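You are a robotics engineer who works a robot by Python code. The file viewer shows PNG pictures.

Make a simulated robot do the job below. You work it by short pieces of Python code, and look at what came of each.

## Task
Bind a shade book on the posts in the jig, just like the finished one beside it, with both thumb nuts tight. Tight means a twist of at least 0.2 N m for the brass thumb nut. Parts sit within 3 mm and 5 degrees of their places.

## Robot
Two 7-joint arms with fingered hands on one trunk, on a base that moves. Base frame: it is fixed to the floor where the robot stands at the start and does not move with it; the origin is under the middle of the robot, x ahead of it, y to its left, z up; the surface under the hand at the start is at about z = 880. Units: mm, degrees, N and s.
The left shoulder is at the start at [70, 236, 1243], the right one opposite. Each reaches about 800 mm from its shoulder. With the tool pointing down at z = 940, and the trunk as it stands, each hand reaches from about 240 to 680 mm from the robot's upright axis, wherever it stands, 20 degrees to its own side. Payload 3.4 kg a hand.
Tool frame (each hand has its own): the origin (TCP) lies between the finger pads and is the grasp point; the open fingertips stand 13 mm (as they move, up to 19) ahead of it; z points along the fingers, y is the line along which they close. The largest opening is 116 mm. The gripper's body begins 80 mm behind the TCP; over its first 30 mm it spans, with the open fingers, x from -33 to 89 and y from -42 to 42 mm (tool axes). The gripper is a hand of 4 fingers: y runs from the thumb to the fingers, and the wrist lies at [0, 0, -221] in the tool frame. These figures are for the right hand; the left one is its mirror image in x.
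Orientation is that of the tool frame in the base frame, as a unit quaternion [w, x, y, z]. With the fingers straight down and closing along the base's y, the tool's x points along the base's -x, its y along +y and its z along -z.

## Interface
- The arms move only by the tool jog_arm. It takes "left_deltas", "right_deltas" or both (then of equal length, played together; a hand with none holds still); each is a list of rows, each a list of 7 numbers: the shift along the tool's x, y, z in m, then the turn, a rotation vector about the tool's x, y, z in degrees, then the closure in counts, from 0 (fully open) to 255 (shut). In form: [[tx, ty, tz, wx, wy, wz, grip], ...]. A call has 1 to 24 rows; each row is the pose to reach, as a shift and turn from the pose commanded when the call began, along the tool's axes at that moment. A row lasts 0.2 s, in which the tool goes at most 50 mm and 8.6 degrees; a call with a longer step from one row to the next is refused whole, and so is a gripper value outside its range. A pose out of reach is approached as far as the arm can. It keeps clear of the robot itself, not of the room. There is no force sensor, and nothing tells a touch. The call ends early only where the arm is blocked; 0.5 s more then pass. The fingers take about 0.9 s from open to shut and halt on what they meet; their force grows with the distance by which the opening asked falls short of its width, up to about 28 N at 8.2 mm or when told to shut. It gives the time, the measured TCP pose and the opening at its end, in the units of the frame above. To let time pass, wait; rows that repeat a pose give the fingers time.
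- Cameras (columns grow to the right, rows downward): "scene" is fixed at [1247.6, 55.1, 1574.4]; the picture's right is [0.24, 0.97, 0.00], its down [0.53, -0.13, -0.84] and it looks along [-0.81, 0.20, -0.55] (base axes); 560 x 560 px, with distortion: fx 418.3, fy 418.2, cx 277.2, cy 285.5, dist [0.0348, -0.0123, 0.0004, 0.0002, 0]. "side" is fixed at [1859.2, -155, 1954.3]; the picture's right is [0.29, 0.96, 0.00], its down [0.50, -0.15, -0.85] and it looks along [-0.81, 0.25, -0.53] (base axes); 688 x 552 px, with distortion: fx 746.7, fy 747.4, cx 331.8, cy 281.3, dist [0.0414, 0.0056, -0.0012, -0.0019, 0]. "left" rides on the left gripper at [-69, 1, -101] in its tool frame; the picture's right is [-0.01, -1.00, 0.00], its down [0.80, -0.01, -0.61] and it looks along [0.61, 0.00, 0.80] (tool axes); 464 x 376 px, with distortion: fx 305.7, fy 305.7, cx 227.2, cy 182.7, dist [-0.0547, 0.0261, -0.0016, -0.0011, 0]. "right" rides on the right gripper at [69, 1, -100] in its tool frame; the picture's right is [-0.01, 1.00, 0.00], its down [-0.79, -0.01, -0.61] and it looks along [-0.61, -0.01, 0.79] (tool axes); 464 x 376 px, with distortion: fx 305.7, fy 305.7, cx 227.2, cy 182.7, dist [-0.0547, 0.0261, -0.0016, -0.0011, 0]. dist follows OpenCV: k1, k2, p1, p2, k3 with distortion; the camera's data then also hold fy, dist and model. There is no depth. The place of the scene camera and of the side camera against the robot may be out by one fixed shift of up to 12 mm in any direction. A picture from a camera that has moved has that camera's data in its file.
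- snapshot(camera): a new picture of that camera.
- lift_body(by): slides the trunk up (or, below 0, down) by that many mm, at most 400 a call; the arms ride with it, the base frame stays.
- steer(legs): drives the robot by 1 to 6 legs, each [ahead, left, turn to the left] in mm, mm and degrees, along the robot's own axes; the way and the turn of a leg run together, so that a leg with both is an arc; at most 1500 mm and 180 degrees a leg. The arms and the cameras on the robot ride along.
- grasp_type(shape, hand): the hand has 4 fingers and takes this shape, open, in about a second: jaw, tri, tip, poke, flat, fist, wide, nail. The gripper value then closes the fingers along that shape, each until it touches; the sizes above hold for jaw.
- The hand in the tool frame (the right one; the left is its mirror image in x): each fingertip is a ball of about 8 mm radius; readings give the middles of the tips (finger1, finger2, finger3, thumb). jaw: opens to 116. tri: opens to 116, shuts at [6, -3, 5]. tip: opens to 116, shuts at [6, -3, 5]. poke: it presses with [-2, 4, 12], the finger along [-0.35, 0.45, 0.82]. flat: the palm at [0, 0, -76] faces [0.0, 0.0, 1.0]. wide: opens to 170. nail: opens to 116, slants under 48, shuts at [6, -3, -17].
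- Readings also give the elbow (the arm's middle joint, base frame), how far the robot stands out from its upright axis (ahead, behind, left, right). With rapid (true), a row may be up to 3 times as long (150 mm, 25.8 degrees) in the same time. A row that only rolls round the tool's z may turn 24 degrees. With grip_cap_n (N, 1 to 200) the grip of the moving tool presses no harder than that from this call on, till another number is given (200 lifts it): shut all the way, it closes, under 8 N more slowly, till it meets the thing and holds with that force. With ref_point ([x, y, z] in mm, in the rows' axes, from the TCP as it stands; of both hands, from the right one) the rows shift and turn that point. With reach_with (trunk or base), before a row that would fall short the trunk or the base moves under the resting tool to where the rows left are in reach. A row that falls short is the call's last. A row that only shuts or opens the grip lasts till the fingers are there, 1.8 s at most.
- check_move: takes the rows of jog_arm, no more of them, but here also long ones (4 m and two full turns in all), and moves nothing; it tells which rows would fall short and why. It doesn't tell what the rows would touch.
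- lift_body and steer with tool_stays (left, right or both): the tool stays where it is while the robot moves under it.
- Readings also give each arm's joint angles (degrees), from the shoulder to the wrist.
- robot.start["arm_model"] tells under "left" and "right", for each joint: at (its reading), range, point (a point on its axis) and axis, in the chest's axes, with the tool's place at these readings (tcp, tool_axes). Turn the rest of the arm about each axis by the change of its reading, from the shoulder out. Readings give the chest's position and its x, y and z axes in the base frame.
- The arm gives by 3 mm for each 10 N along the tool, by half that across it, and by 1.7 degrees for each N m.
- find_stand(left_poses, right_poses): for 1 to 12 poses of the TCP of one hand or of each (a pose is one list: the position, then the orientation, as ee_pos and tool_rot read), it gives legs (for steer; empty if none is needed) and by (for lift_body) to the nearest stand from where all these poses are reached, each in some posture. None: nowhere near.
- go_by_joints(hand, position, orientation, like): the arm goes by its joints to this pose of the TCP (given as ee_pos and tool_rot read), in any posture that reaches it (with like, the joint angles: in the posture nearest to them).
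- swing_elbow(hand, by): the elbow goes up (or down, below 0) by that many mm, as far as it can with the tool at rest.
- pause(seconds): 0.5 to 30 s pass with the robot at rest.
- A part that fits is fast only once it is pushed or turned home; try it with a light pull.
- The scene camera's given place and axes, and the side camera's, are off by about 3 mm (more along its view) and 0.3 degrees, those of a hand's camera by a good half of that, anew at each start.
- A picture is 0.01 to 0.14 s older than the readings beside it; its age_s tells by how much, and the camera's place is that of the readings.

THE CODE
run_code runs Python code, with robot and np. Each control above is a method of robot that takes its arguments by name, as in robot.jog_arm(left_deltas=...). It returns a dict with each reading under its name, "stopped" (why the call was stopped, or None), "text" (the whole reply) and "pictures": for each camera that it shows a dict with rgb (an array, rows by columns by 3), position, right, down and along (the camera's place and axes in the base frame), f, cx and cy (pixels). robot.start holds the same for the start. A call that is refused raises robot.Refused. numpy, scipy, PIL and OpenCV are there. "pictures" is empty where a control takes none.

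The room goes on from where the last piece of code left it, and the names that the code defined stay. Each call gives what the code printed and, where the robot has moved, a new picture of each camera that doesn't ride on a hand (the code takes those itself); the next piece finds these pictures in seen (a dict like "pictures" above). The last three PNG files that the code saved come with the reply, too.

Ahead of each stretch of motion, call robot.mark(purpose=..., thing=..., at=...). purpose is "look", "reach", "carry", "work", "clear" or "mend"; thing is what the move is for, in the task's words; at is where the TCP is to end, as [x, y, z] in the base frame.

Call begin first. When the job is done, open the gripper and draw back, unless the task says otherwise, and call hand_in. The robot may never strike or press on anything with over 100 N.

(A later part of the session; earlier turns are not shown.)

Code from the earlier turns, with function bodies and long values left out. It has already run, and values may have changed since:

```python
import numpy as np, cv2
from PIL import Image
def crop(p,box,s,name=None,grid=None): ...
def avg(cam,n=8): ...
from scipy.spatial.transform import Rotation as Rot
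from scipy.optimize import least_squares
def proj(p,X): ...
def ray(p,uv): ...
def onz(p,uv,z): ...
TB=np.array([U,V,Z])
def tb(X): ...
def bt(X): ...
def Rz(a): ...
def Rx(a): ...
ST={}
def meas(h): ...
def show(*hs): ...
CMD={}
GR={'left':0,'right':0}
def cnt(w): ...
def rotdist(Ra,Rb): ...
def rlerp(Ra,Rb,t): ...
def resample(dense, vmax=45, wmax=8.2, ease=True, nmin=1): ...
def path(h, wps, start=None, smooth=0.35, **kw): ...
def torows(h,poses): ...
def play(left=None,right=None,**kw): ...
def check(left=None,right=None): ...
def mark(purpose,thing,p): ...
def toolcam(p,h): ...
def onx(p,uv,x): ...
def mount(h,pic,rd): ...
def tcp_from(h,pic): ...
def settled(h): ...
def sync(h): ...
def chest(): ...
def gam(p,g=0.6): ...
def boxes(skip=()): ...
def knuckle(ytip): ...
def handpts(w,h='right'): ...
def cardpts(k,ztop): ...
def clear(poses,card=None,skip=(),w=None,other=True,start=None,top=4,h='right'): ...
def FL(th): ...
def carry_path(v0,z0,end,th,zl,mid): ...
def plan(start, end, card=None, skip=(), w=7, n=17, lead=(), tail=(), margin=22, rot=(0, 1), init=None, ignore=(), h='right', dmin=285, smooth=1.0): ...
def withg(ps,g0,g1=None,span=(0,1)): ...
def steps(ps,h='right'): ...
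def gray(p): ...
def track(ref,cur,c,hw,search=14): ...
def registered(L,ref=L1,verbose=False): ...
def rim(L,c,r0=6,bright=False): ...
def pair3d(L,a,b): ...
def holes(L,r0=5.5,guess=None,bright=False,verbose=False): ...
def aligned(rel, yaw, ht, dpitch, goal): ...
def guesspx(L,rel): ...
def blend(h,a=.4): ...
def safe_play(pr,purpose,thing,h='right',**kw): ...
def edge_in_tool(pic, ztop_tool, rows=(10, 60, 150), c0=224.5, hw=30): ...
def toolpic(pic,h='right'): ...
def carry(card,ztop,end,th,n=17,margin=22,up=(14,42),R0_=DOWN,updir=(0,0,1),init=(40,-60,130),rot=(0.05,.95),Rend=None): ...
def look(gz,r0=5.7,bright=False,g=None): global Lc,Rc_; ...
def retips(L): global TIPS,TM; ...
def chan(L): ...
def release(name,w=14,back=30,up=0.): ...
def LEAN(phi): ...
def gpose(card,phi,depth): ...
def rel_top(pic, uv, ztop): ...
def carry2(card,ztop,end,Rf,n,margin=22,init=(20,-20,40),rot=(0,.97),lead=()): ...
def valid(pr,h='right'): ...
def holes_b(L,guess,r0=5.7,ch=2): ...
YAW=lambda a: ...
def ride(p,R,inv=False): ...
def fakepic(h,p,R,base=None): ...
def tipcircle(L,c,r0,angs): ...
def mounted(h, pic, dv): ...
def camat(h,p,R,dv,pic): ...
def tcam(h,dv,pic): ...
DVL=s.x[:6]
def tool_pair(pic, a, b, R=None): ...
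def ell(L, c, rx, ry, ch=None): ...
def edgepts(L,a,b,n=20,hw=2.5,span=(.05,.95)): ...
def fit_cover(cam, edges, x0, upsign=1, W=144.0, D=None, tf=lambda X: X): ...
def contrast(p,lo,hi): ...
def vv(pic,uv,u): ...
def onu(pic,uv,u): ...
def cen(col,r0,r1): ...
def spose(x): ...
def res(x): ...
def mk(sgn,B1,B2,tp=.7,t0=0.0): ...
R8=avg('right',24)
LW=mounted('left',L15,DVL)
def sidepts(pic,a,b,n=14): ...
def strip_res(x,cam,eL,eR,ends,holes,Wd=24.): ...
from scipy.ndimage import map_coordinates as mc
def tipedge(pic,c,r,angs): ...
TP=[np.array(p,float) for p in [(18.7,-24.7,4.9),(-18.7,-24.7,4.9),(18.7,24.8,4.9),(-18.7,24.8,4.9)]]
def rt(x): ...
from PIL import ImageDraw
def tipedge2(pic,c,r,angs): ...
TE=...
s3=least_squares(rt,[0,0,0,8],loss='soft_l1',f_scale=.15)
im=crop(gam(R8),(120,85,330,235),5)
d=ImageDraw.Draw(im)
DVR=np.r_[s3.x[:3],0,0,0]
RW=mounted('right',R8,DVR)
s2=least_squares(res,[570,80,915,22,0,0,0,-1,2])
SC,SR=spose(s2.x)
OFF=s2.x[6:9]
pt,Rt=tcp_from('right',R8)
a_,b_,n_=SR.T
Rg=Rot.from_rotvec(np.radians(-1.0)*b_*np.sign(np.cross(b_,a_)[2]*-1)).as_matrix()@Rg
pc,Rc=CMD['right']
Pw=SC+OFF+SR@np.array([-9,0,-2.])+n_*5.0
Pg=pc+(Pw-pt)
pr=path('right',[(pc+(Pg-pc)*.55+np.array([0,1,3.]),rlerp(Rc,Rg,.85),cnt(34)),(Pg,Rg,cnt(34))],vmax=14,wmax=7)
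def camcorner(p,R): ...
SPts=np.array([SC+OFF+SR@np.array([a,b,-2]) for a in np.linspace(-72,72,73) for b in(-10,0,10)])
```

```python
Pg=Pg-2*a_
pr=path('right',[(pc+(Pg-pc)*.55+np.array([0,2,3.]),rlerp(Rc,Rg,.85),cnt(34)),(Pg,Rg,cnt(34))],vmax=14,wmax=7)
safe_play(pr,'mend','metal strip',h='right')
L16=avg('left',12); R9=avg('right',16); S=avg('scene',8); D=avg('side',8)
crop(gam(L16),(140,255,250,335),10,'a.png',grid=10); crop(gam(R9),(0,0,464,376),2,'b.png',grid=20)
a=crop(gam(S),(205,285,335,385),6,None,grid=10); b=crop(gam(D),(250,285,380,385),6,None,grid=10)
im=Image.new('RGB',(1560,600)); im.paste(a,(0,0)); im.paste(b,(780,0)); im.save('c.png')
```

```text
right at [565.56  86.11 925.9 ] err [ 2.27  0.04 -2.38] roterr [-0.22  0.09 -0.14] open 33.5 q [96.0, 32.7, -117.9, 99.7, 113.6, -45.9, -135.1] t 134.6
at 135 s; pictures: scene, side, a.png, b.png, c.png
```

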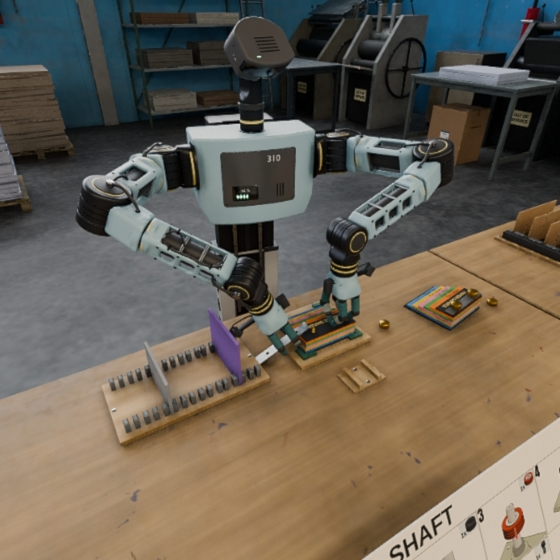

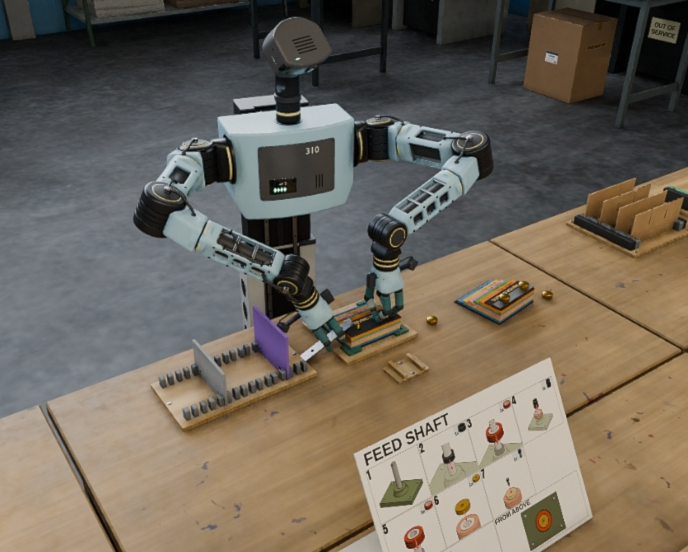

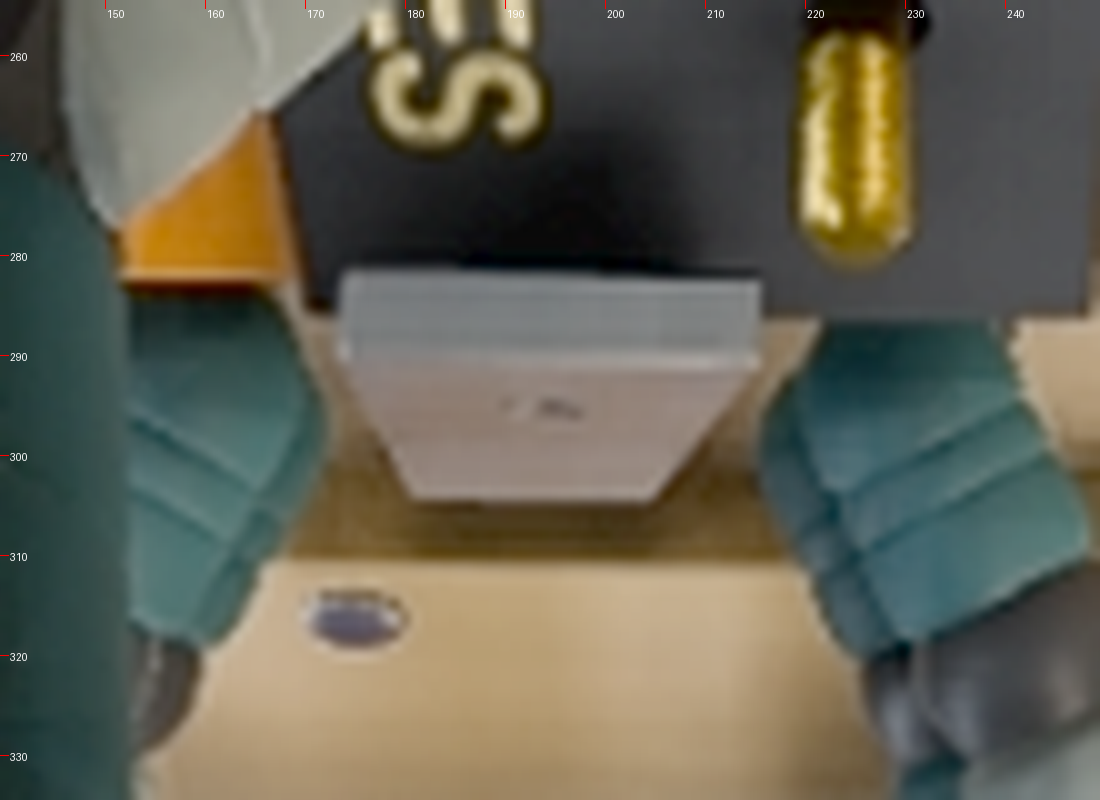

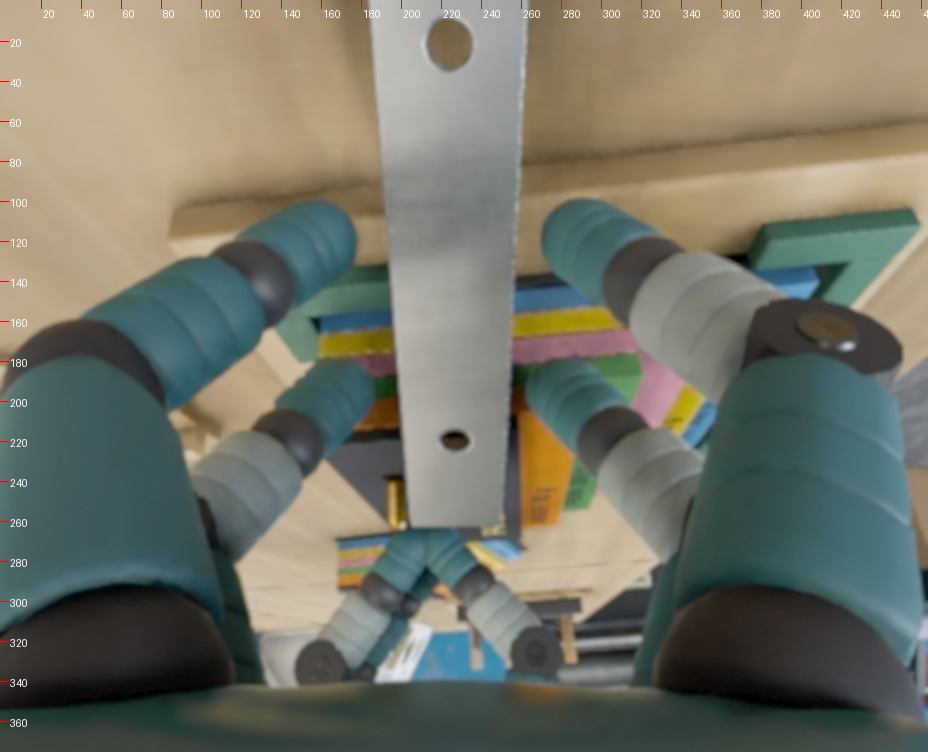

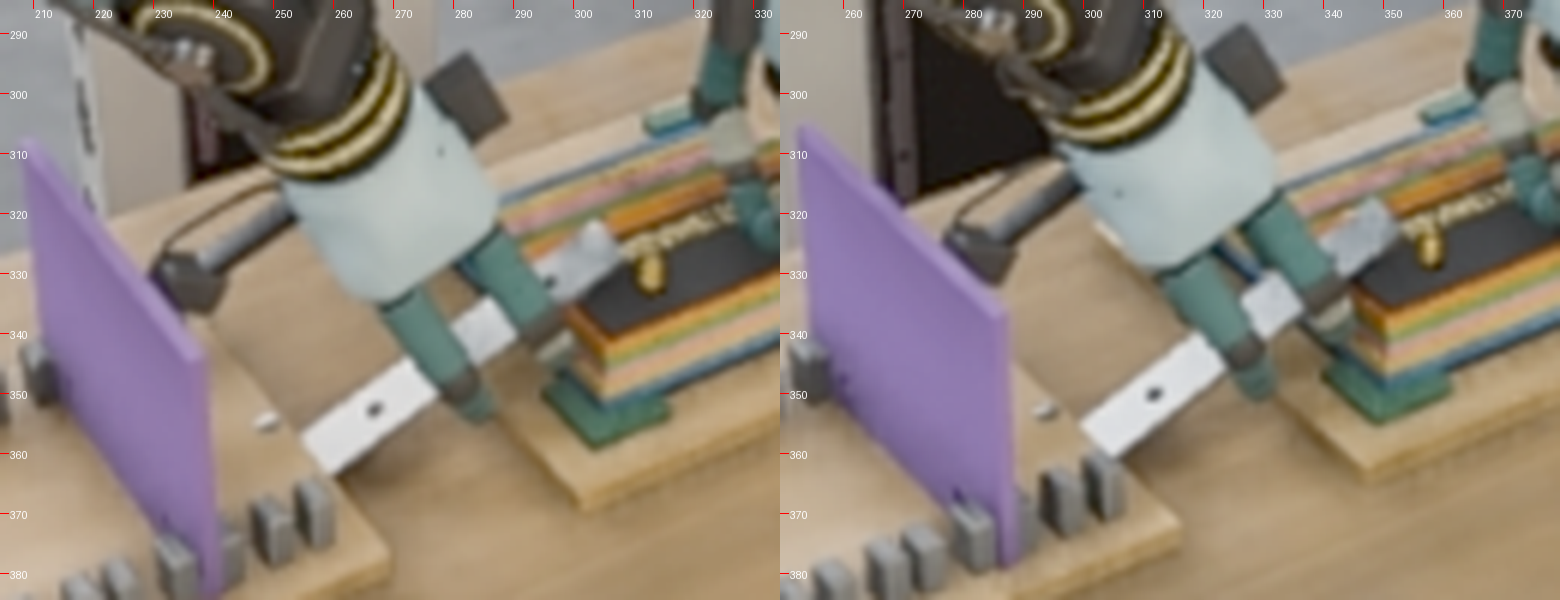

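```python
for a in (-30,8):
    for b in (-12,12):
        print(a,b,[np.round(np.ravel(proj(LW,bt(SC+SR@np.array([a,b,n],float)))),1) for n in (0,-2,-4)])
def fit_strip(pic,h1,h2,dv=None,hand='right',r1=(12,12),r2=(7,5)):
    q=tcam(hand,DVR if dv is None else dv,pic)
    e1=ell(pic,h1,*r1); e2=ell(pic,h2,*r2); print('holes px',e1,e2)
    from scipy.optimize import brentq
    z=brentq(lambda z:np.linalg.norm(onz(q,e1[:2],z)-onz(q,e2[:2],z))-84,-60,300); A_,B_=onz(q,e1[:2],z),onz(q,e2[:2],z)
    print('level fit',A_,B_); return A_,B_,e1,e2
_=fit_strip(R9,(224,22),(227,219.5))
qR=tcam('right',DVR,R9)
eL=sidepts(R9,(184,0),(204.5,261),24); eR=sidepts(R9,(263.5,0),(251,261),24); eE=sidepts(R9,(208,263.5),(248,263.5),8)
s=least_squares(strip_res,[10,0,3,0,0,0,24],args=(qR,eL,eR,[(-72,eE)],[(-42,_[3][:2]),(42,_[2][:2])]),loss='soft_l1',f_scale=.2)
print(s.x,np.sqrt(np.mean(s.fun**2)))
crop(gam(R9),(180,0,270,60),10,'a.png',grid=10);crop(gam(R9),(180,200,270,275),10,'b.png',grid=10)
```

```text
-30 -12 [array([176.3, 296. ]), array([176.5, 292.9]), array([176.7, 289.9])]
-30 12 [array([211. , 296.5]), array([211.1, 293.5]), array([211.2, 290.5])]
8 -12 [array([178.2, 299.9]), array([178.3, 297.3]), array([178.5, 294.7])]
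8 12 [array([208. , 300.3]), array([208.1, 297.7]), array([208.2, 295.1])]
holes px [224.22  21.79  11.7   13.44] [227.06 219.85   7.36   5.27]
level fit [53.37  1.21  1.68] [-30.63   1.41   1.68]
[10.41  1.26  5.38 -1.98 -4.04 -0.19 25.  ] 0.3076164608421902
at 135 s; pictures: a.png, b.png
```

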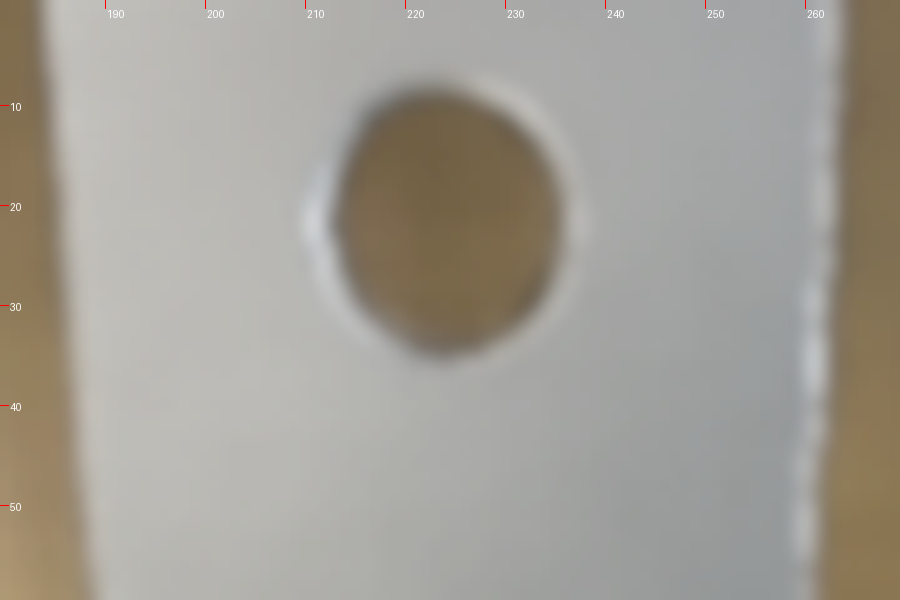

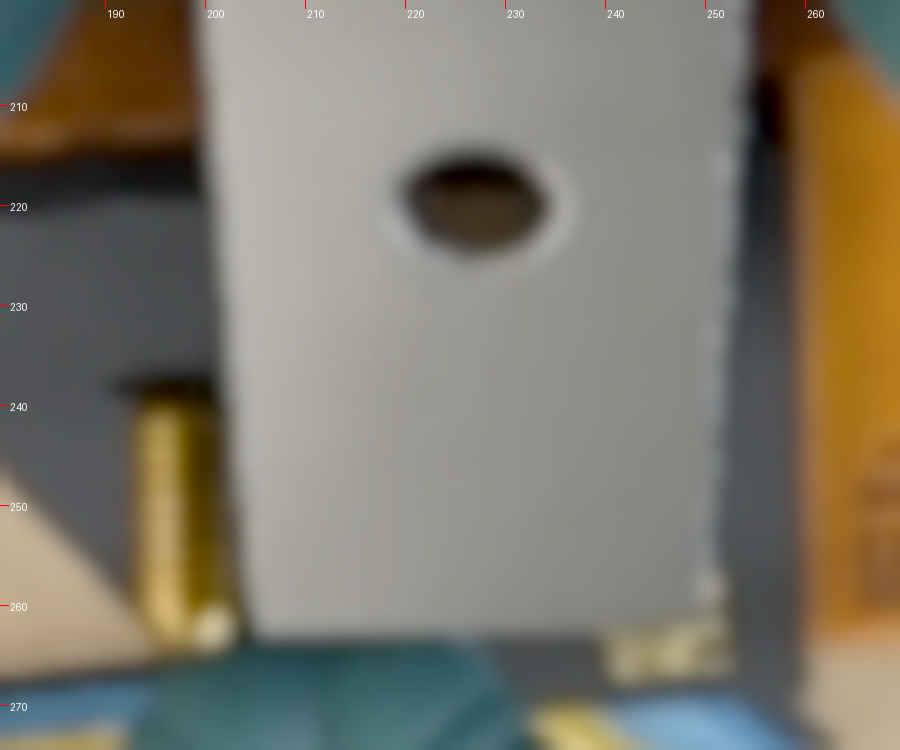

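```python
pc,Rc=CMD['right']
pr=[(pc+Rc[:,1]*0.8,Rc,255)]*2
safe_play(pr,'mend','metal strip',h='right',grip_cap_n=10)
print(ST['right_fingertips'])
L17=avg('left',12); R10=avg('right',16)
crop(gam(L17),(140,255,250,335),10,'a.png',grid=10); crop(gam(R10),(0,0,464,376),2,'b.png',grid=20)
_=fit_strip(R10,(222,22),(225,219.5))
```

```text
right at [565.17  88.63 926.1 ] err [ 2.69  2.49 -2.22] roterr [-0.22  0.09 -0.14] open 19.8 q [96.0, 32.6, -118.0, 99.9, 113.2, -45.7, -134.6] t 135.9
[[18.7, 16.7, 4.8], [-18.6, 16.7, 5.3], [-18.9, -16.7, 5.2], [19.0, -18.1, 3.4]]
holes px [221.54  20.3   11.99  13.62] [225.37 221.1    7.31   5.29]
level fit [54.03  0.43  0.18] [-29.97   0.63   0.18]
at 136 s; pictures: scene, side, a.png, b.png
```

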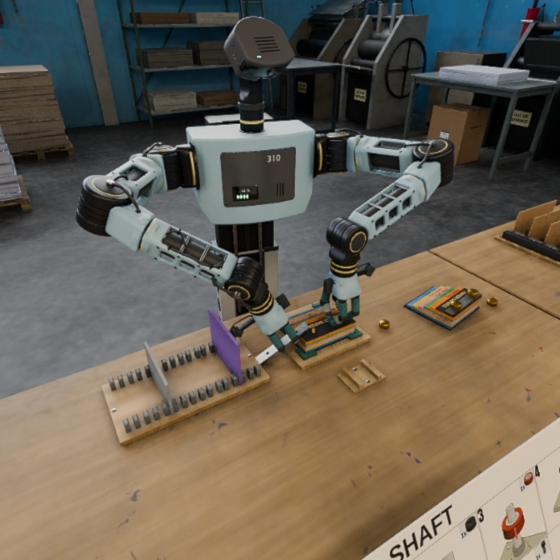

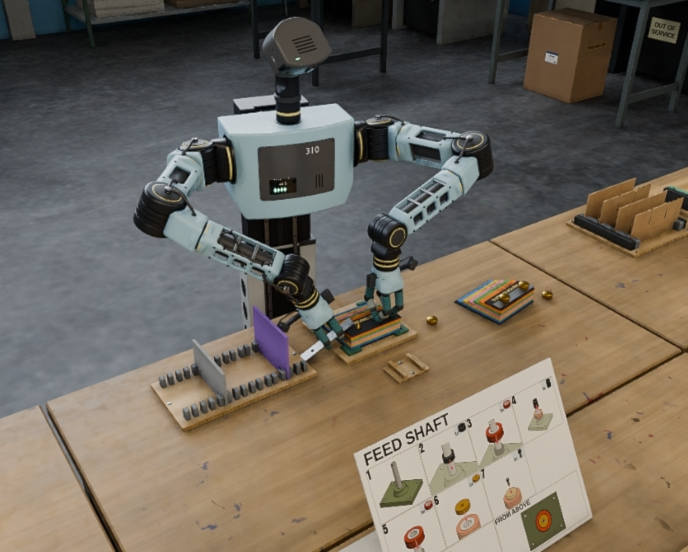

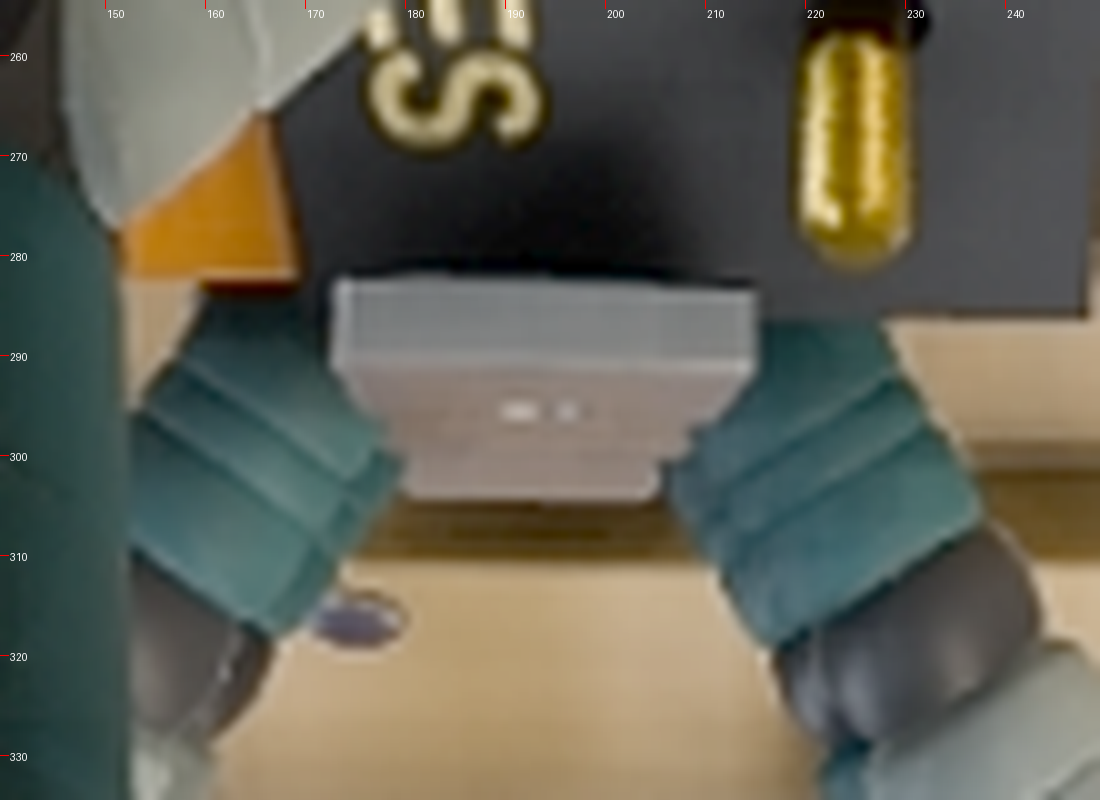

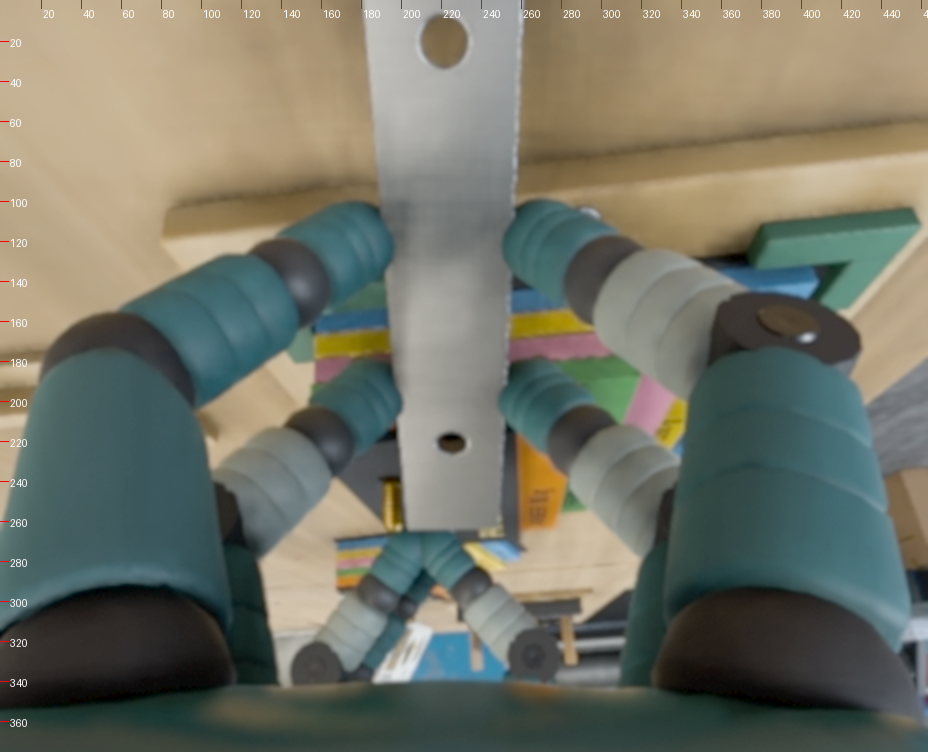

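```python
pc,Rc=CMD['right']; pl,Rl=CMD['left']
Rh=YAW(90)
PH=np.array([586.,205.,965.])
prR=path('right',[(pc+[0,1,17.],rlerp(Rc,Rh,.05),255),((572,118,972),rlerp(Rc,Rh,.8),255),((585,185,970),Rh,255),(PH,Rh,255)],vmax=26,wmax=6.5,smooth=.45)
prL=[(pl,Rl,cnt(22))]+path('left',[(pl+[0,2,32.],Rl,cnt(34)),((602,345,985),YAW(90),cnt(42))],start=(pl,Rl,cnt(22)),vmax=32,smooth=.45)
prR=[(pc,Rc,255)]+prR
SPT=np.array([[x,y,3.,2.] for x in np.linspace(-58,82,36) for y in(-10,0,10)])
clear(prR,card=SPT,w=20,other=False,start=prR[0],h='right',top=8)
n=max(len(prR),len(prL)); print(len(prR),len(prL))
for i in range(n):
    a=prR[min(i,len(prR)-1)]; b=prL[min(i,len(prL)-1)]
    A_=np.r_[handpts(20,'right'),SPT]; B_=handpts(116*(1-b[2]/255),'left')
    X=A_[:,:3]@a[1].T+a[0]; Y=B_[:,:3]@b[1].T+b[0]
    Z_=SPT[:,:3]@a[1].T+a[0]
    print(i,np.round(a[0]),np.round(b[0]),round((np.linalg.norm(X[:,None]-Y[None],axis=2)-A_[:,3:4]-B_[:,3][None]).min()),'upper end',np.round(Z_[2]))
print(valid(prR,'right'),valid(prL,'left'))
print(robot.check_move(right_deltas=torows('right',prR))['text']); print(robot.check_move(left_deltas=torows('left',prL))['text'])
```

```text
9 rows; clearances [(('card', 'rack'), (0.6, 1.0)), (('card', 'st_black'), (4.4, 1.0)), (('hand', 'st_black'), (5.5, 1.3)), (('hand', 'st_orange'), (5.6, 0.0)), (('card', 'table'), (6.7, 0.0)), (('hand', 'post150.5'), (7.5, 5.3)), (('card', 'st_orange'), (8.0, 1.0)), (('hand', 'st_green'), (8.3, 0.0))]
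9 7
0 [562.  86. 928.] [589. 222. 949.] 53 upper end [559. 140. 952.]
1 [563.  88. 942.] [589. 223. 966.] 52 upper end [559. 143. 964.]
2 [566.  97. 954.] [591. 246. 980.] 64 upper end [560. 154. 970.]
3 [568. 107. 962.] [594. 275. 983.] 82 upper end [562. 164. 972.]
4 [572. 122. 969.] [598. 303. 984.] 94 upper end [564. 181. 973.]
5 [577. 146. 971.] [601. 332. 985.] 90 upper end [568. 204. 971.]
6 [582. 170. 970.] [602. 345. 985.] 71 upper end [572. 228. 969.]
7 [585. 194. 968.] [602. 345. 985.] 43 upper end [575. 252. 965.]
8 [586. 205. 965.] [602. 345. 985.] 32 upper end [576. 263. 962.]
True True
right hand would fall short: row 7, 8, 9 (row 7: the arm would meet the other arm; short by 18.0 mm and 1.0 degrees; the last pose is in reach with the trunk moved by -300.0 mm; with reach_with the robot looks for a place from which the rows are in reach)
right fingertips at the last pose, as now bent (base frame): [[491.0, 345.0, 959.0], [480.0, 381.0, 959.0], [512.0, 391.0, 959.0], [525.0, 355.0, 960.0]]
every row is in reach
left fingertips at the last pose, as now bent (base frame): [[466.0, 522.0, 983.0], [477.0, 485.0, 982.0], [487.0, 488.0, 982.0], [474.0, 524.0, 983.0]]
at 136 s; pictures: scene, side
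```

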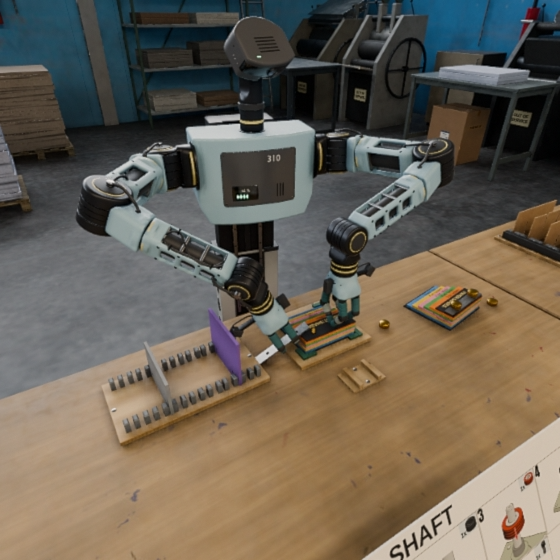

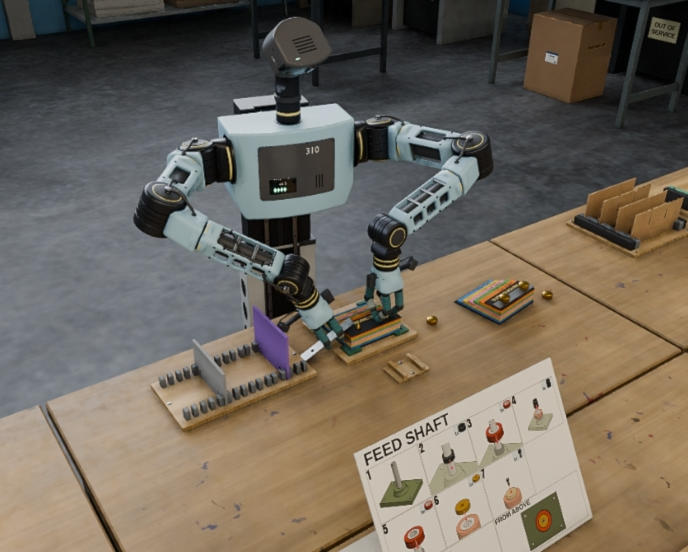

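```python
prL=[(pl,Rl,cnt(22))]+path('left',[(pl+[0,2,32.],Rl,cnt(34)),((603,358,985),YAW(90),cnt(42))],start=(pl,Rl,cnt(22)),vmax=32,smooth=.45)
prL=prL+[prL[-1]]*(len(prR)-len(prL))
txt=robot.check_move(right_deltas=torows('right',prR),left_deltas=torows('left',prL))['text']; print(txt)
if txt.startswith('every row'):
    mark('mend','metal strip',PH); play(left=prL,right=prR)
    L18=avg('left',12); R11=avg('right',16)
    crop(gam(L18),(0,0,464,376),2,'a.png',grid=20); crop(gam(R11),(0,0,464,376),2,'b.png',grid=20)
    print(ST['right_fingertips']); show()
```

```text
every row is in reach
left fingertips at the last pose, as now bent (base frame): [[463.0, 534.0, 983.0], [474.0, 498.0, 982.0], [484.0, 501.0, 982.0], [471.0, 537.0, 983.0]]
right fingertips at the last pose, as now bent (base frame): [[491.0, 345.0, 959.0], [480.0, 381.0, 959.0], [512.0, 391.0, 959.0], [525.0, 355.0, 960.0]]
left at [606.47 359.73 984.5 ] err [ 3.47  1.73 -0.5 ] roterr [0.09 0.07 0.09] open 41.4 q [108.4, 63.8, -116.6, 120.8, -88.4, 77.5, 68.9] t 138.9
right at [586.25 207.54 962.9 ] err [ 0.25  2.54 -2.1 ] roterr [-0.2   0.28 -0.07] open 19.8 q [104.8, -7.5, -116.7, 77.7, 112.1, -66.7, -116.7] t 138.9
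[[18.7, 16.7, 4.8], [-18.6, 16.7, 5.3], [-18.9, -16.7, 5.2], [19.0, -18.1, 3.4]]
left [606.47 359.73 984.5 ] x [0.002, -1.0, -0.002] z [-0.001, 0.002, -1.0] open 41.4 q [108.4, 63.8, -116.6, 120.8, -88.4, 77.5, 68.9] elb [ 469.74  623.16 1274.  ]
right [586.25 207.54 962.9 ] x [-0.001, -1.0, 0.004] z [-0.005, -0.004, -1.0] open 19.8 q [104.8, -7.5, -116.7, 77.7, 112.1, -66.7, -116.7] elb [ 433.42  -33.02 1299.4 ]
t 138.9 stopped None chest [ 153.83  218.73 1240.2 ]
at 139 s; pictures: scene, side, a.png, b.png
```

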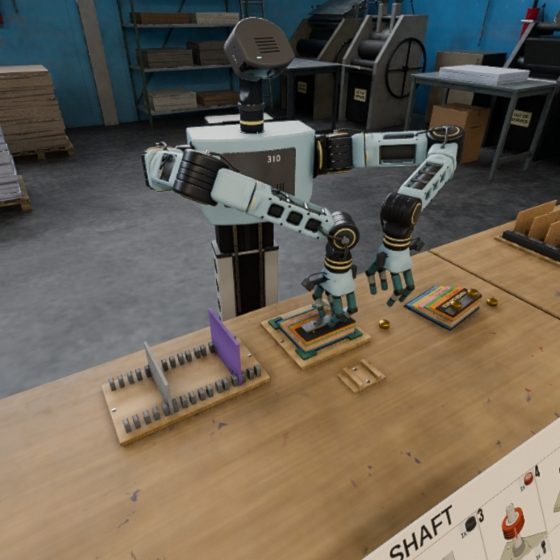

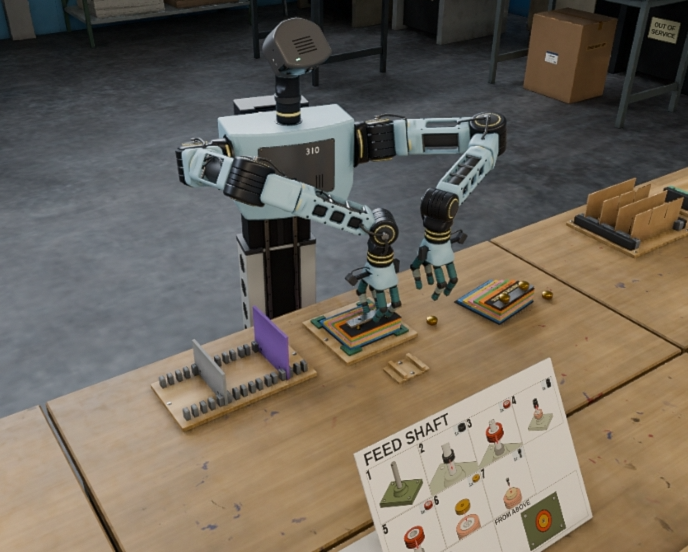

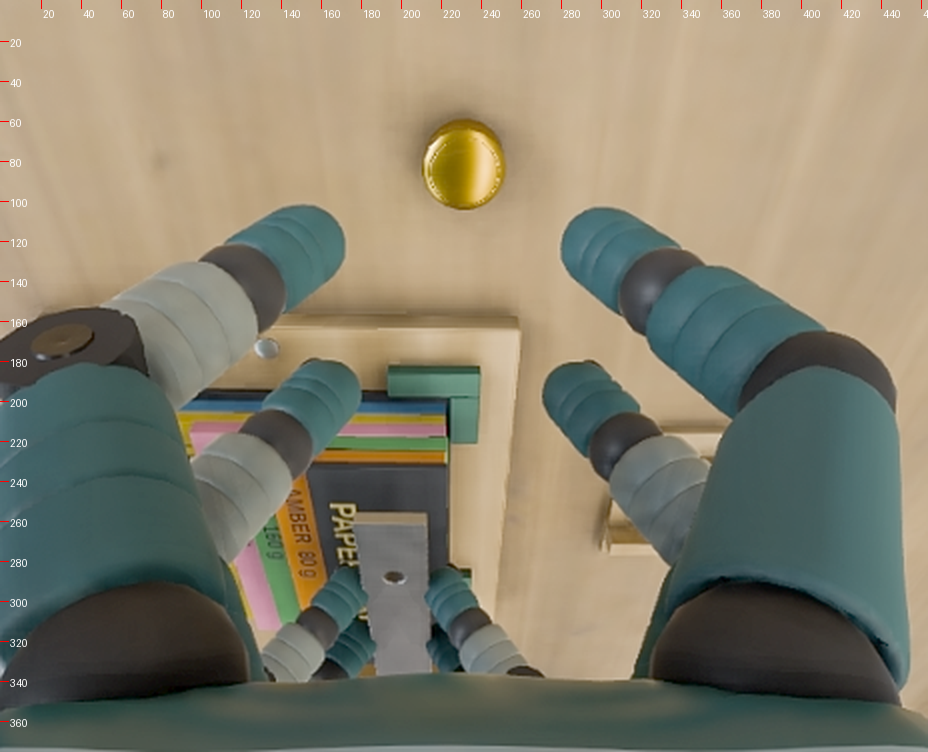

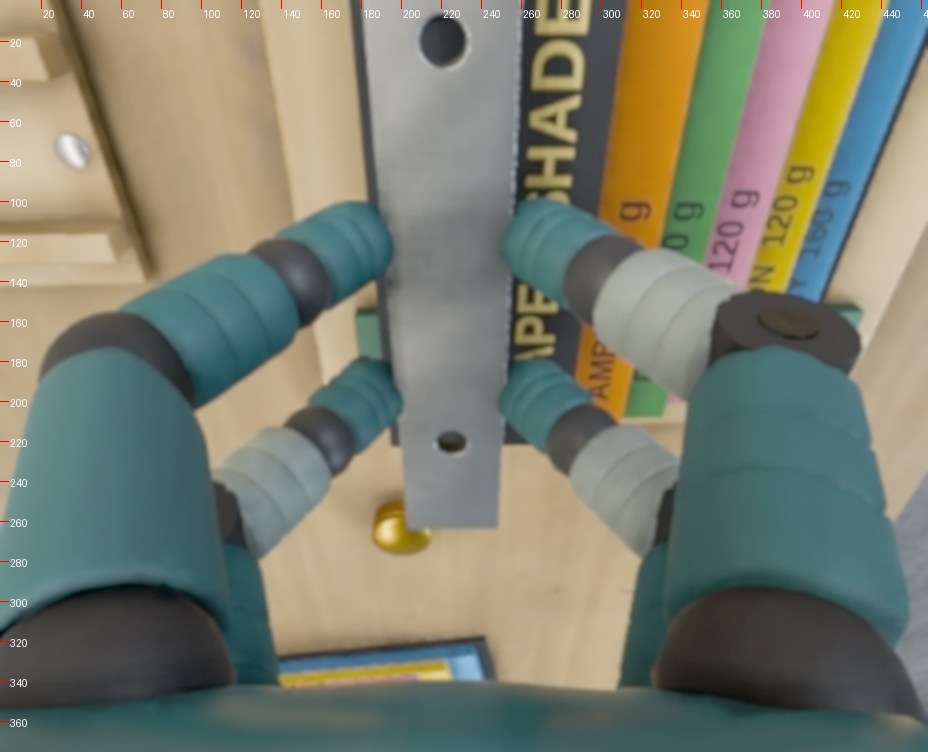

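```python
L18=avg('left',24); R11=avg('right',24)
crop(gam(L18),(130,205,250,340),8,'a.png',grid=10)
a=crop(gam(R11),(165,0,325,60),7,None,grid=10); b=crop(gam(R11),(165,170,325,275),7,None,grid=10)
im=Image.new('RGB',(1120,1155)); im.paste(a,(0,0)); im.paste(b,(0,420)); im.save('b.png')
a=crop(gam(L17),(200,130,250,165),14,None,grid=10); b=crop(gam(L17),(200,245,250,290),14,None,grid=10)
im=Image.new('RGB',(700,1120)); im.paste(a,(0,0)); im.paste(b,(0,490)); im.save('c.png')
```

```text
at 139 s; pictures: a.png, b.png, c.png
```

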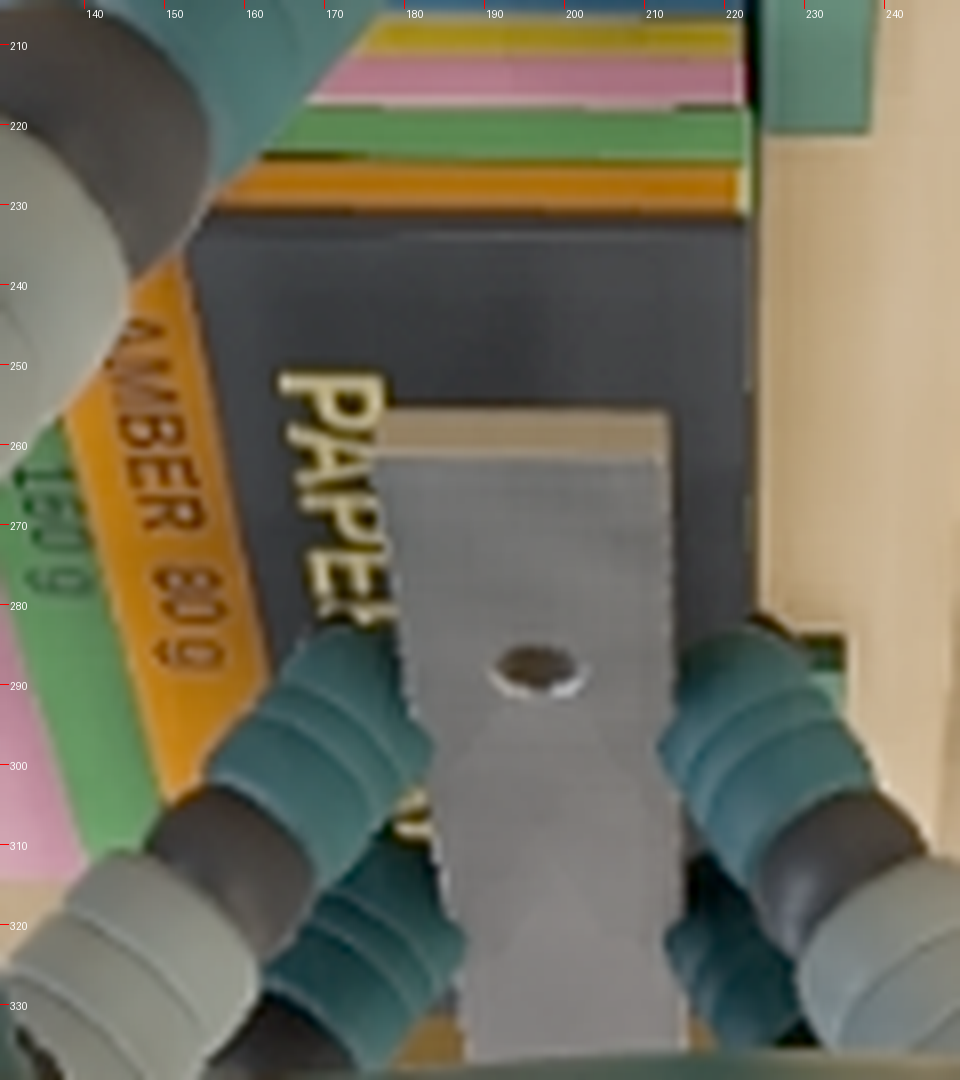

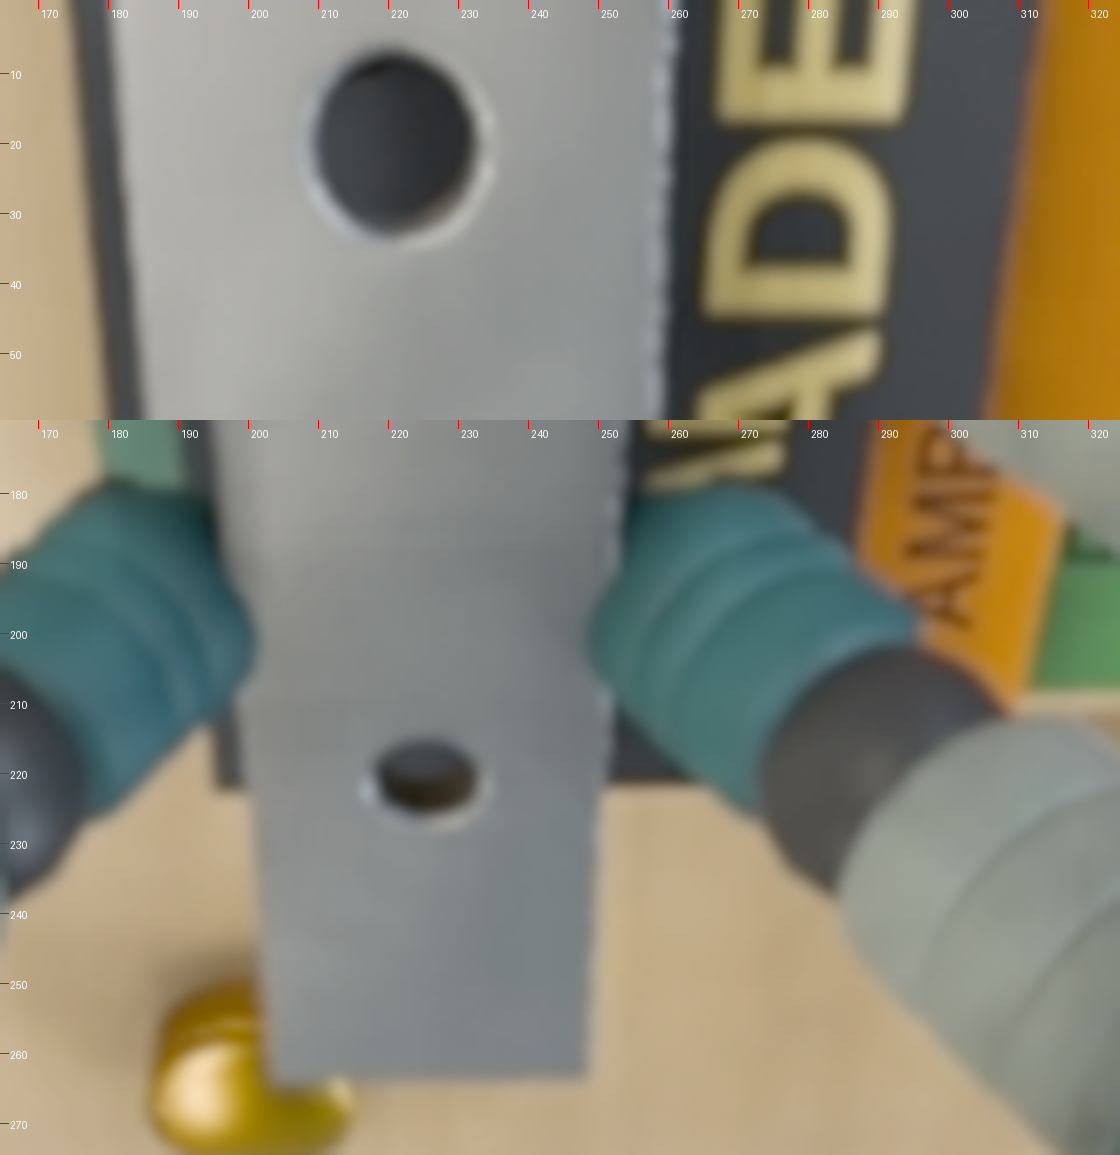

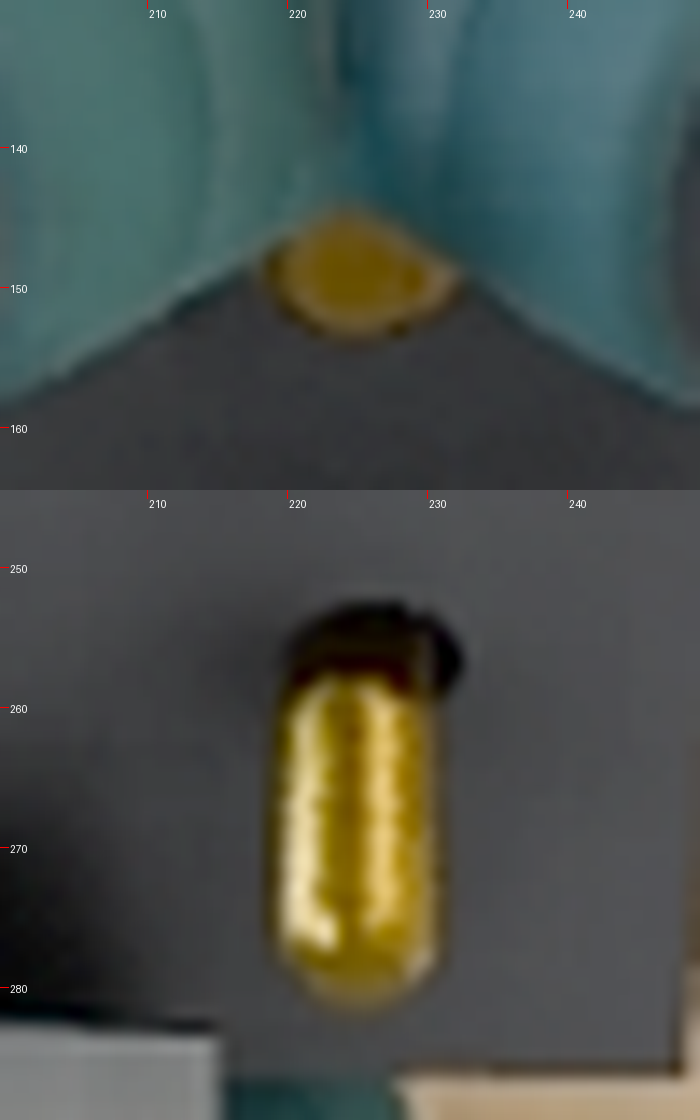

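```python
q=tcam('left',DVL,L17)
print(np.round(L17['rgb'][46:55,150:250].mean(1),1))
Ea={'near':np.r_[edgepts(L17,(127.5,54),(139,120),12),edgepts(L17,(167.3,268),(169.5,283),5)],'far':np.r_[edgepts(L17,(267,55),(263.5,108),10),edgepts(L17,(249,265),(248,284),6)],'B':edgepts(L17,(229,286),(247,286),8),'A':np.array([[x,50.7] for x in np.linspace(135,260,12)])}
for k,v in Ea.items(): print(k,np.round(v[[0,len(v)//2,-1]],1))
x17=fit_cover(q,Ea,[28,35,-90.3,13,51],upsign=-1); print(x17)
c,s_=np.cos(np.radians(x17[2])),np.sin(np.radians(x17[2])); e1=np.array([c,s_]); e2=-np.array([-s_,c])
for hh in (13.5,14.5,15.5):
    z=x17[3]-hh
    P1=onz(q,(224.3,281.7),z)-[2.6,0,0]; P2=onz(q,(224.7,153.5),z)-[2.7,0,0]
    print(hh,[(round(float((P[:2]-x17[:2])@e1),2),round(float((P[:2]-x17[:2])@e2),2)) for P in (P1,P2)],np.linalg.norm(P1-P2))
Ph=onz(q,(226,256.8),x17[3]); print('hole1',(Ph[:2]-x17[:2])@e1,(Ph[:2]-x17[:2])@e2)
for uv in [(218.2,275),(230.6,275),(219.2,255.5),(232.4,256.5)]: print(onz(q,uv,x17[3]-(12.5 if uv[1]>270 else 0)))
```

```text
[[ 63.  104.4  55.2]
 [ 29.7  61.1  18.9]
 [ 47.1  60.4  22.9]
 [ 81.8  76.8  46.2]
 [ 44.1  34.2  17.2]
 [ 33.2  28.1  22.9]
 [ 36.5  35.6  35.5]
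 [ 39.4  40.3  41.5]
 [ 38.   39.4  41. ]]
near [[127.4  57.4]
 [134.7 100.6]
 [169.4 282.2]]
far [[268.5  57.8]
 [264.5 100.1]
 [248.8 283.1]]
B [[229.9 286.5]
 [239.2 286.5]
 [246.1 286.5]]
A [[135.   50.7]
 [203.2  50.7]
 [260.   50.7]]
rms 0.0798429713250666
[ 28.51  35.54 -90.2   13.31  51.01]
13.5 [(35.26, -44.48), (35.44, 39.92)] 84.39530674505241
14.5 [(35.27, -43.02), (35.44, 40.54)] 83.5633172467472
15.5 [(35.28, -41.56), (35.45, 41.17)] 82.73132774844204
hole1 36.1310542392928 -42.02158791256043
[70.65  3.52  0.81]
[70.59 -3.34  0.81]
[69.26  3.23 13.31]
[70.1  -4.47 13.31]
at 139 s; pictures: none, as the robot has not moved
```

```python
PC=[np.array([35.3,-42.6]),np.array([35.45,41.2])]   # posts in the cover frame
def measure_strip(L,R_,eLc,eRc,sL,sR,verbose=True):
    # frame: right tool. unknown: cover (x,y,yaw,z,tilt a,tilt b), strip (6), left camera shift (3)
    qR=tcam('right',DVR,R_); pt,Rt=tcp_from('right',R_); Lw=mounted('left',L,DVL)
    def rayL(uv,sh):
        o,d=ray(Lw,uv); return Rt.T@(tb(o)-pt)+sh,Rt.T@(TB@d)
    RC0=np.array([[0,-1,0],[-1,0,0],[0,0,-1.]])   # cover axes (u,v,z) in the tool
    up=Rt.T@np.array([0,0,1.])
    def poses(x):
        return (x[:3],Rot.from_rotvec(np.radians(x[3:6])).as_matrix()@RC0),(x[6:9],Rot.from_rotvec(np.radians(x[9:12])).as_matrix()@RC0)
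    def f(x):
        (c,Rc),(s,Rs)=poses(x); o=[]
        def loc(r,c,R,z=0):
            o_,d=r; o_=R.T@(o_-c); d=R.T@d; return o_+d*(z-o_[2])/d[2]
        for cam,Ec,Es in ((lambda uv:ray(qR,uv),eRc,sR),(lambda uv:rayL(uv,x[12:15]),eLc,sL)):
            for k,pts in Ec.items():
                w=min(1,2/np.sqrt(len(pts)))
                for uv in pts:
                    P=loc(cam(uv),c,Rc); o.append(w*{'near':P[0],'far':P[0]-51,'A':(P[1]-72)*.6,'B':(P[1]+72)*.6}[k])
            for k,pts in Es.items():
                w=min(1,2/np.sqrt(len(pts)))
                for uv in pts:
                    P=loc(cam(uv),s,Rs,-4 if k=='endlow' else 0)
                    if k in('h1','h2'): o+=[2*P[0],1.5*(P[1]-(42 if k=='h2' else -42))]
                    else: o.append(w*{'near':P[0]+x[15]/2,'far':P[0]-x[15]/2,'end':(P[1]-72.2)*.5,'endlow':(P[1]-72.2)*.3}[k])
        o+=list(x[12:15]*.15)+[(x[15]-24.5)*1]+list(np.degrees(np.cross(Rc[:,2],up))*.6)+[x[9]*.1]
        return np.array(o)
    x0=np.r_[12,36,30,0,0,0, 12,0,1,0,0,0, 0,0,0,24.5]
    s=least_squares(f,x0,loss='soft_l1',f_scale=.25); x=s.x; (c,Rc),(sp,Rs)=poses(x)
    cov=np.linalg.inv(s.jac.T@s.jac)*.04
    print('rms',np.sqrt(np.mean(s.fun**2)).round(2),'\ncover',x[:6],'\nstrip',x[6:12],'Lshift',x[12:])
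    out=[]
    for P,vv_ in zip(PC,(-42,42)):
        Hh=Rc.T@(sp+Rs@np.array([0,vv_,-4.])-c); d=Hh-np.r_[P,14.5]; out.append(d); print('hole minus tip (u,v,z)',d,' tip in tool',c+Rc@np.r_[P,14.5],'px',np.ravel(proj(qR,c+Rc@np.r_[P,14.5])))
    return out,x
print(np.round(L18['rgb'][229:237,165:215].mean(1),0))
eLc={'near':edgepts(L18,(152.5,237),(163.5,285),12),'A':np.array([[x,233.7] for x in (165,180,200,215)])}
eRc={'near':np.r_[edgepts(R11,(313.5,2),(301,90),14),edgepts(R11,(290.5,168),(287.5,187),4)],'far':np.r_[edgepts(R11,(174.5,2),(183.5,95),14,hw=2)],'A':np.r_[edgepts(R11,(253,221.7),(262,221.5),4)]}
sL={'h2':[(196.7,288.2)],'end':np.array([[x,261.6] for x in (180,195,210)]),'endlow':edgepts(L18,(180,255.5),(210,255.7),4),'far':np.r_[edgepts(L18,(213,263),(214,282),6),edgepts(L18,(214.8,329),(215,335),3)],'near':edgepts(L18,(176,264),(178.5,280),5)}
A_,B_,e1_,e2_=fit_strip(R11,(221,20),(225.3,221))
sR={'h1':[e1_[:2]],'h2':[e2_[:2]],'end':edgepts(R11,(216,263.8),(246,263.2),6),'near':np.r_[edgepts(R11,(261,2),(257.5,95),10),edgepts(R11,(250.3,226),(248.3,260),6)],'far':np.r_[edgepts(R11,(179.8,2),(188,95),10,hw=2),edgepts(R11,(199.7,226),(201.3,246),4)]}
for nm,E_ in (('eLc',eLc),('eRc',eRc),('sL',sL),('sR',sR)): print(nm,{k:np.round(np.array(v)[[0,-1]],1).tolist() for k,v in E_.items()})
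d,x=measure_strip(L18,R11,eLc,eRc,sL,sR)
```

```text
[[131.  69.  14.]
 [103.  56.  18.]
 [ 48.  23.   5.]
 [ 28.  20.  14.]
 [ 24.  23.  22.]
 [ 33.  33.  34.]
 [ 29.  30.  32.]
 [ 28.  29.  31.]]
holes px [221.06  20.02  11.73  13.3 ] [225.35 220.61   7.43   5.45]
level fit [54.06  0.28  0.47] [-29.94   0.62   0.47]
eLc {'near': [[152.9, 239.4], [162.0, 282.8]], 'A': [[165.0, 233.7], [215.0, 233.7]]}
eRc {'near': [[312.5, 6.4], [287.0, 185.9]], 'far': [[175.1, 6.6], [182.6, 90.4]], 'A': [[253.5, 221.7], [261.6, 221.7]]}
sL {'h2': [[196.7, 288.2], [196.7, 288.2]], 'end': [[180.0, 261.6], [210.0, 261.6]], 'endlow': [[181.5, 255.5], [208.5, 256.2]], 'far': [[213.5, 263.9], [215.5, 334.7]], 'near': [[175.7, 264.9], [178.5, 279.2]]}
sR {'h1': [[221.1, 20.0], [221.1, 20.0]], 'h2': [[225.3, 220.6], [225.3, 220.6]], 'end': [[217.5, 264.4], [244.5, 263.6]], 'near': [[261.3, 6.7], [248.6, 258.3]], 'far': [[180.6, 6.6], [201.6, 245.0]]}
rms 0.18 
cover [15.02 33.6  26.93  0.02 -0.04  0.21] 
strip [11.81  0.43  1.27 -0.41 -1.46 -0.24] Lshift [ 5.43  0.42 -2.68 24.19]
hole minus tip (u,v,z) [-1.83  4.06  6.1 ]  tip in tool [57.76 -1.54 12.45] px [215.88   1.16]
hole minus tip (u,v,z) [-2.64  4.23  8.18]  tip in tool [-26.04  -2.    12.39] px [220.04 197.73]
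at 139 s; pictures: none, as the robot has not moved
```

```python
def shift_strip(d,yaw=0.,purpose='carry',n=2,tilt=0.):
    p0,R0=CMD['right']; mid=np.array([12.,.45,2])
    R1=Rx(tilt)@Rz(yaw)@R0; p1=p0+R0@mid+np.array(d,float)-R1@mid
    pr=[(p0+(p1-p0)*t,rlerp(R0,R1,t),255) for t in ((.6,1) if n==2 else (1,))]
    return safe_play(pr,purpose,'metal strip',h='right')
shift_strip((2.2,-4.1,-3),-0.55)
L19=avg('left',16); R12=avg('right',24)
crop(gam(L19),(130,205,250,340),8,'a.png',grid=10)
a=crop(gam(R12),(165,0,325,60),7,None,grid=10); b=crop(gam(R12),(165,170,325,275),7,None,grid=10)
im=Image.new('RGB',(1120,1155)); im.paste(a,(0,0)); im.paste(b,(0,420)); im.save('b.png')
crop(gam(R12),(200,0,245,40),20,'c.png',grid=5)
```

```text
right at [588.83 203.31 960.4 ] err [ 0.52  2.41 -1.6 ] roterr [-0.2   0.28  0.07] open 19.8 q [104.3, -7.1, -116.9, 77.4, 111.9, -66.5, -116.9] t 139.7
at 140 s; pictures: scene, side, a.png, b.png, c.png
```

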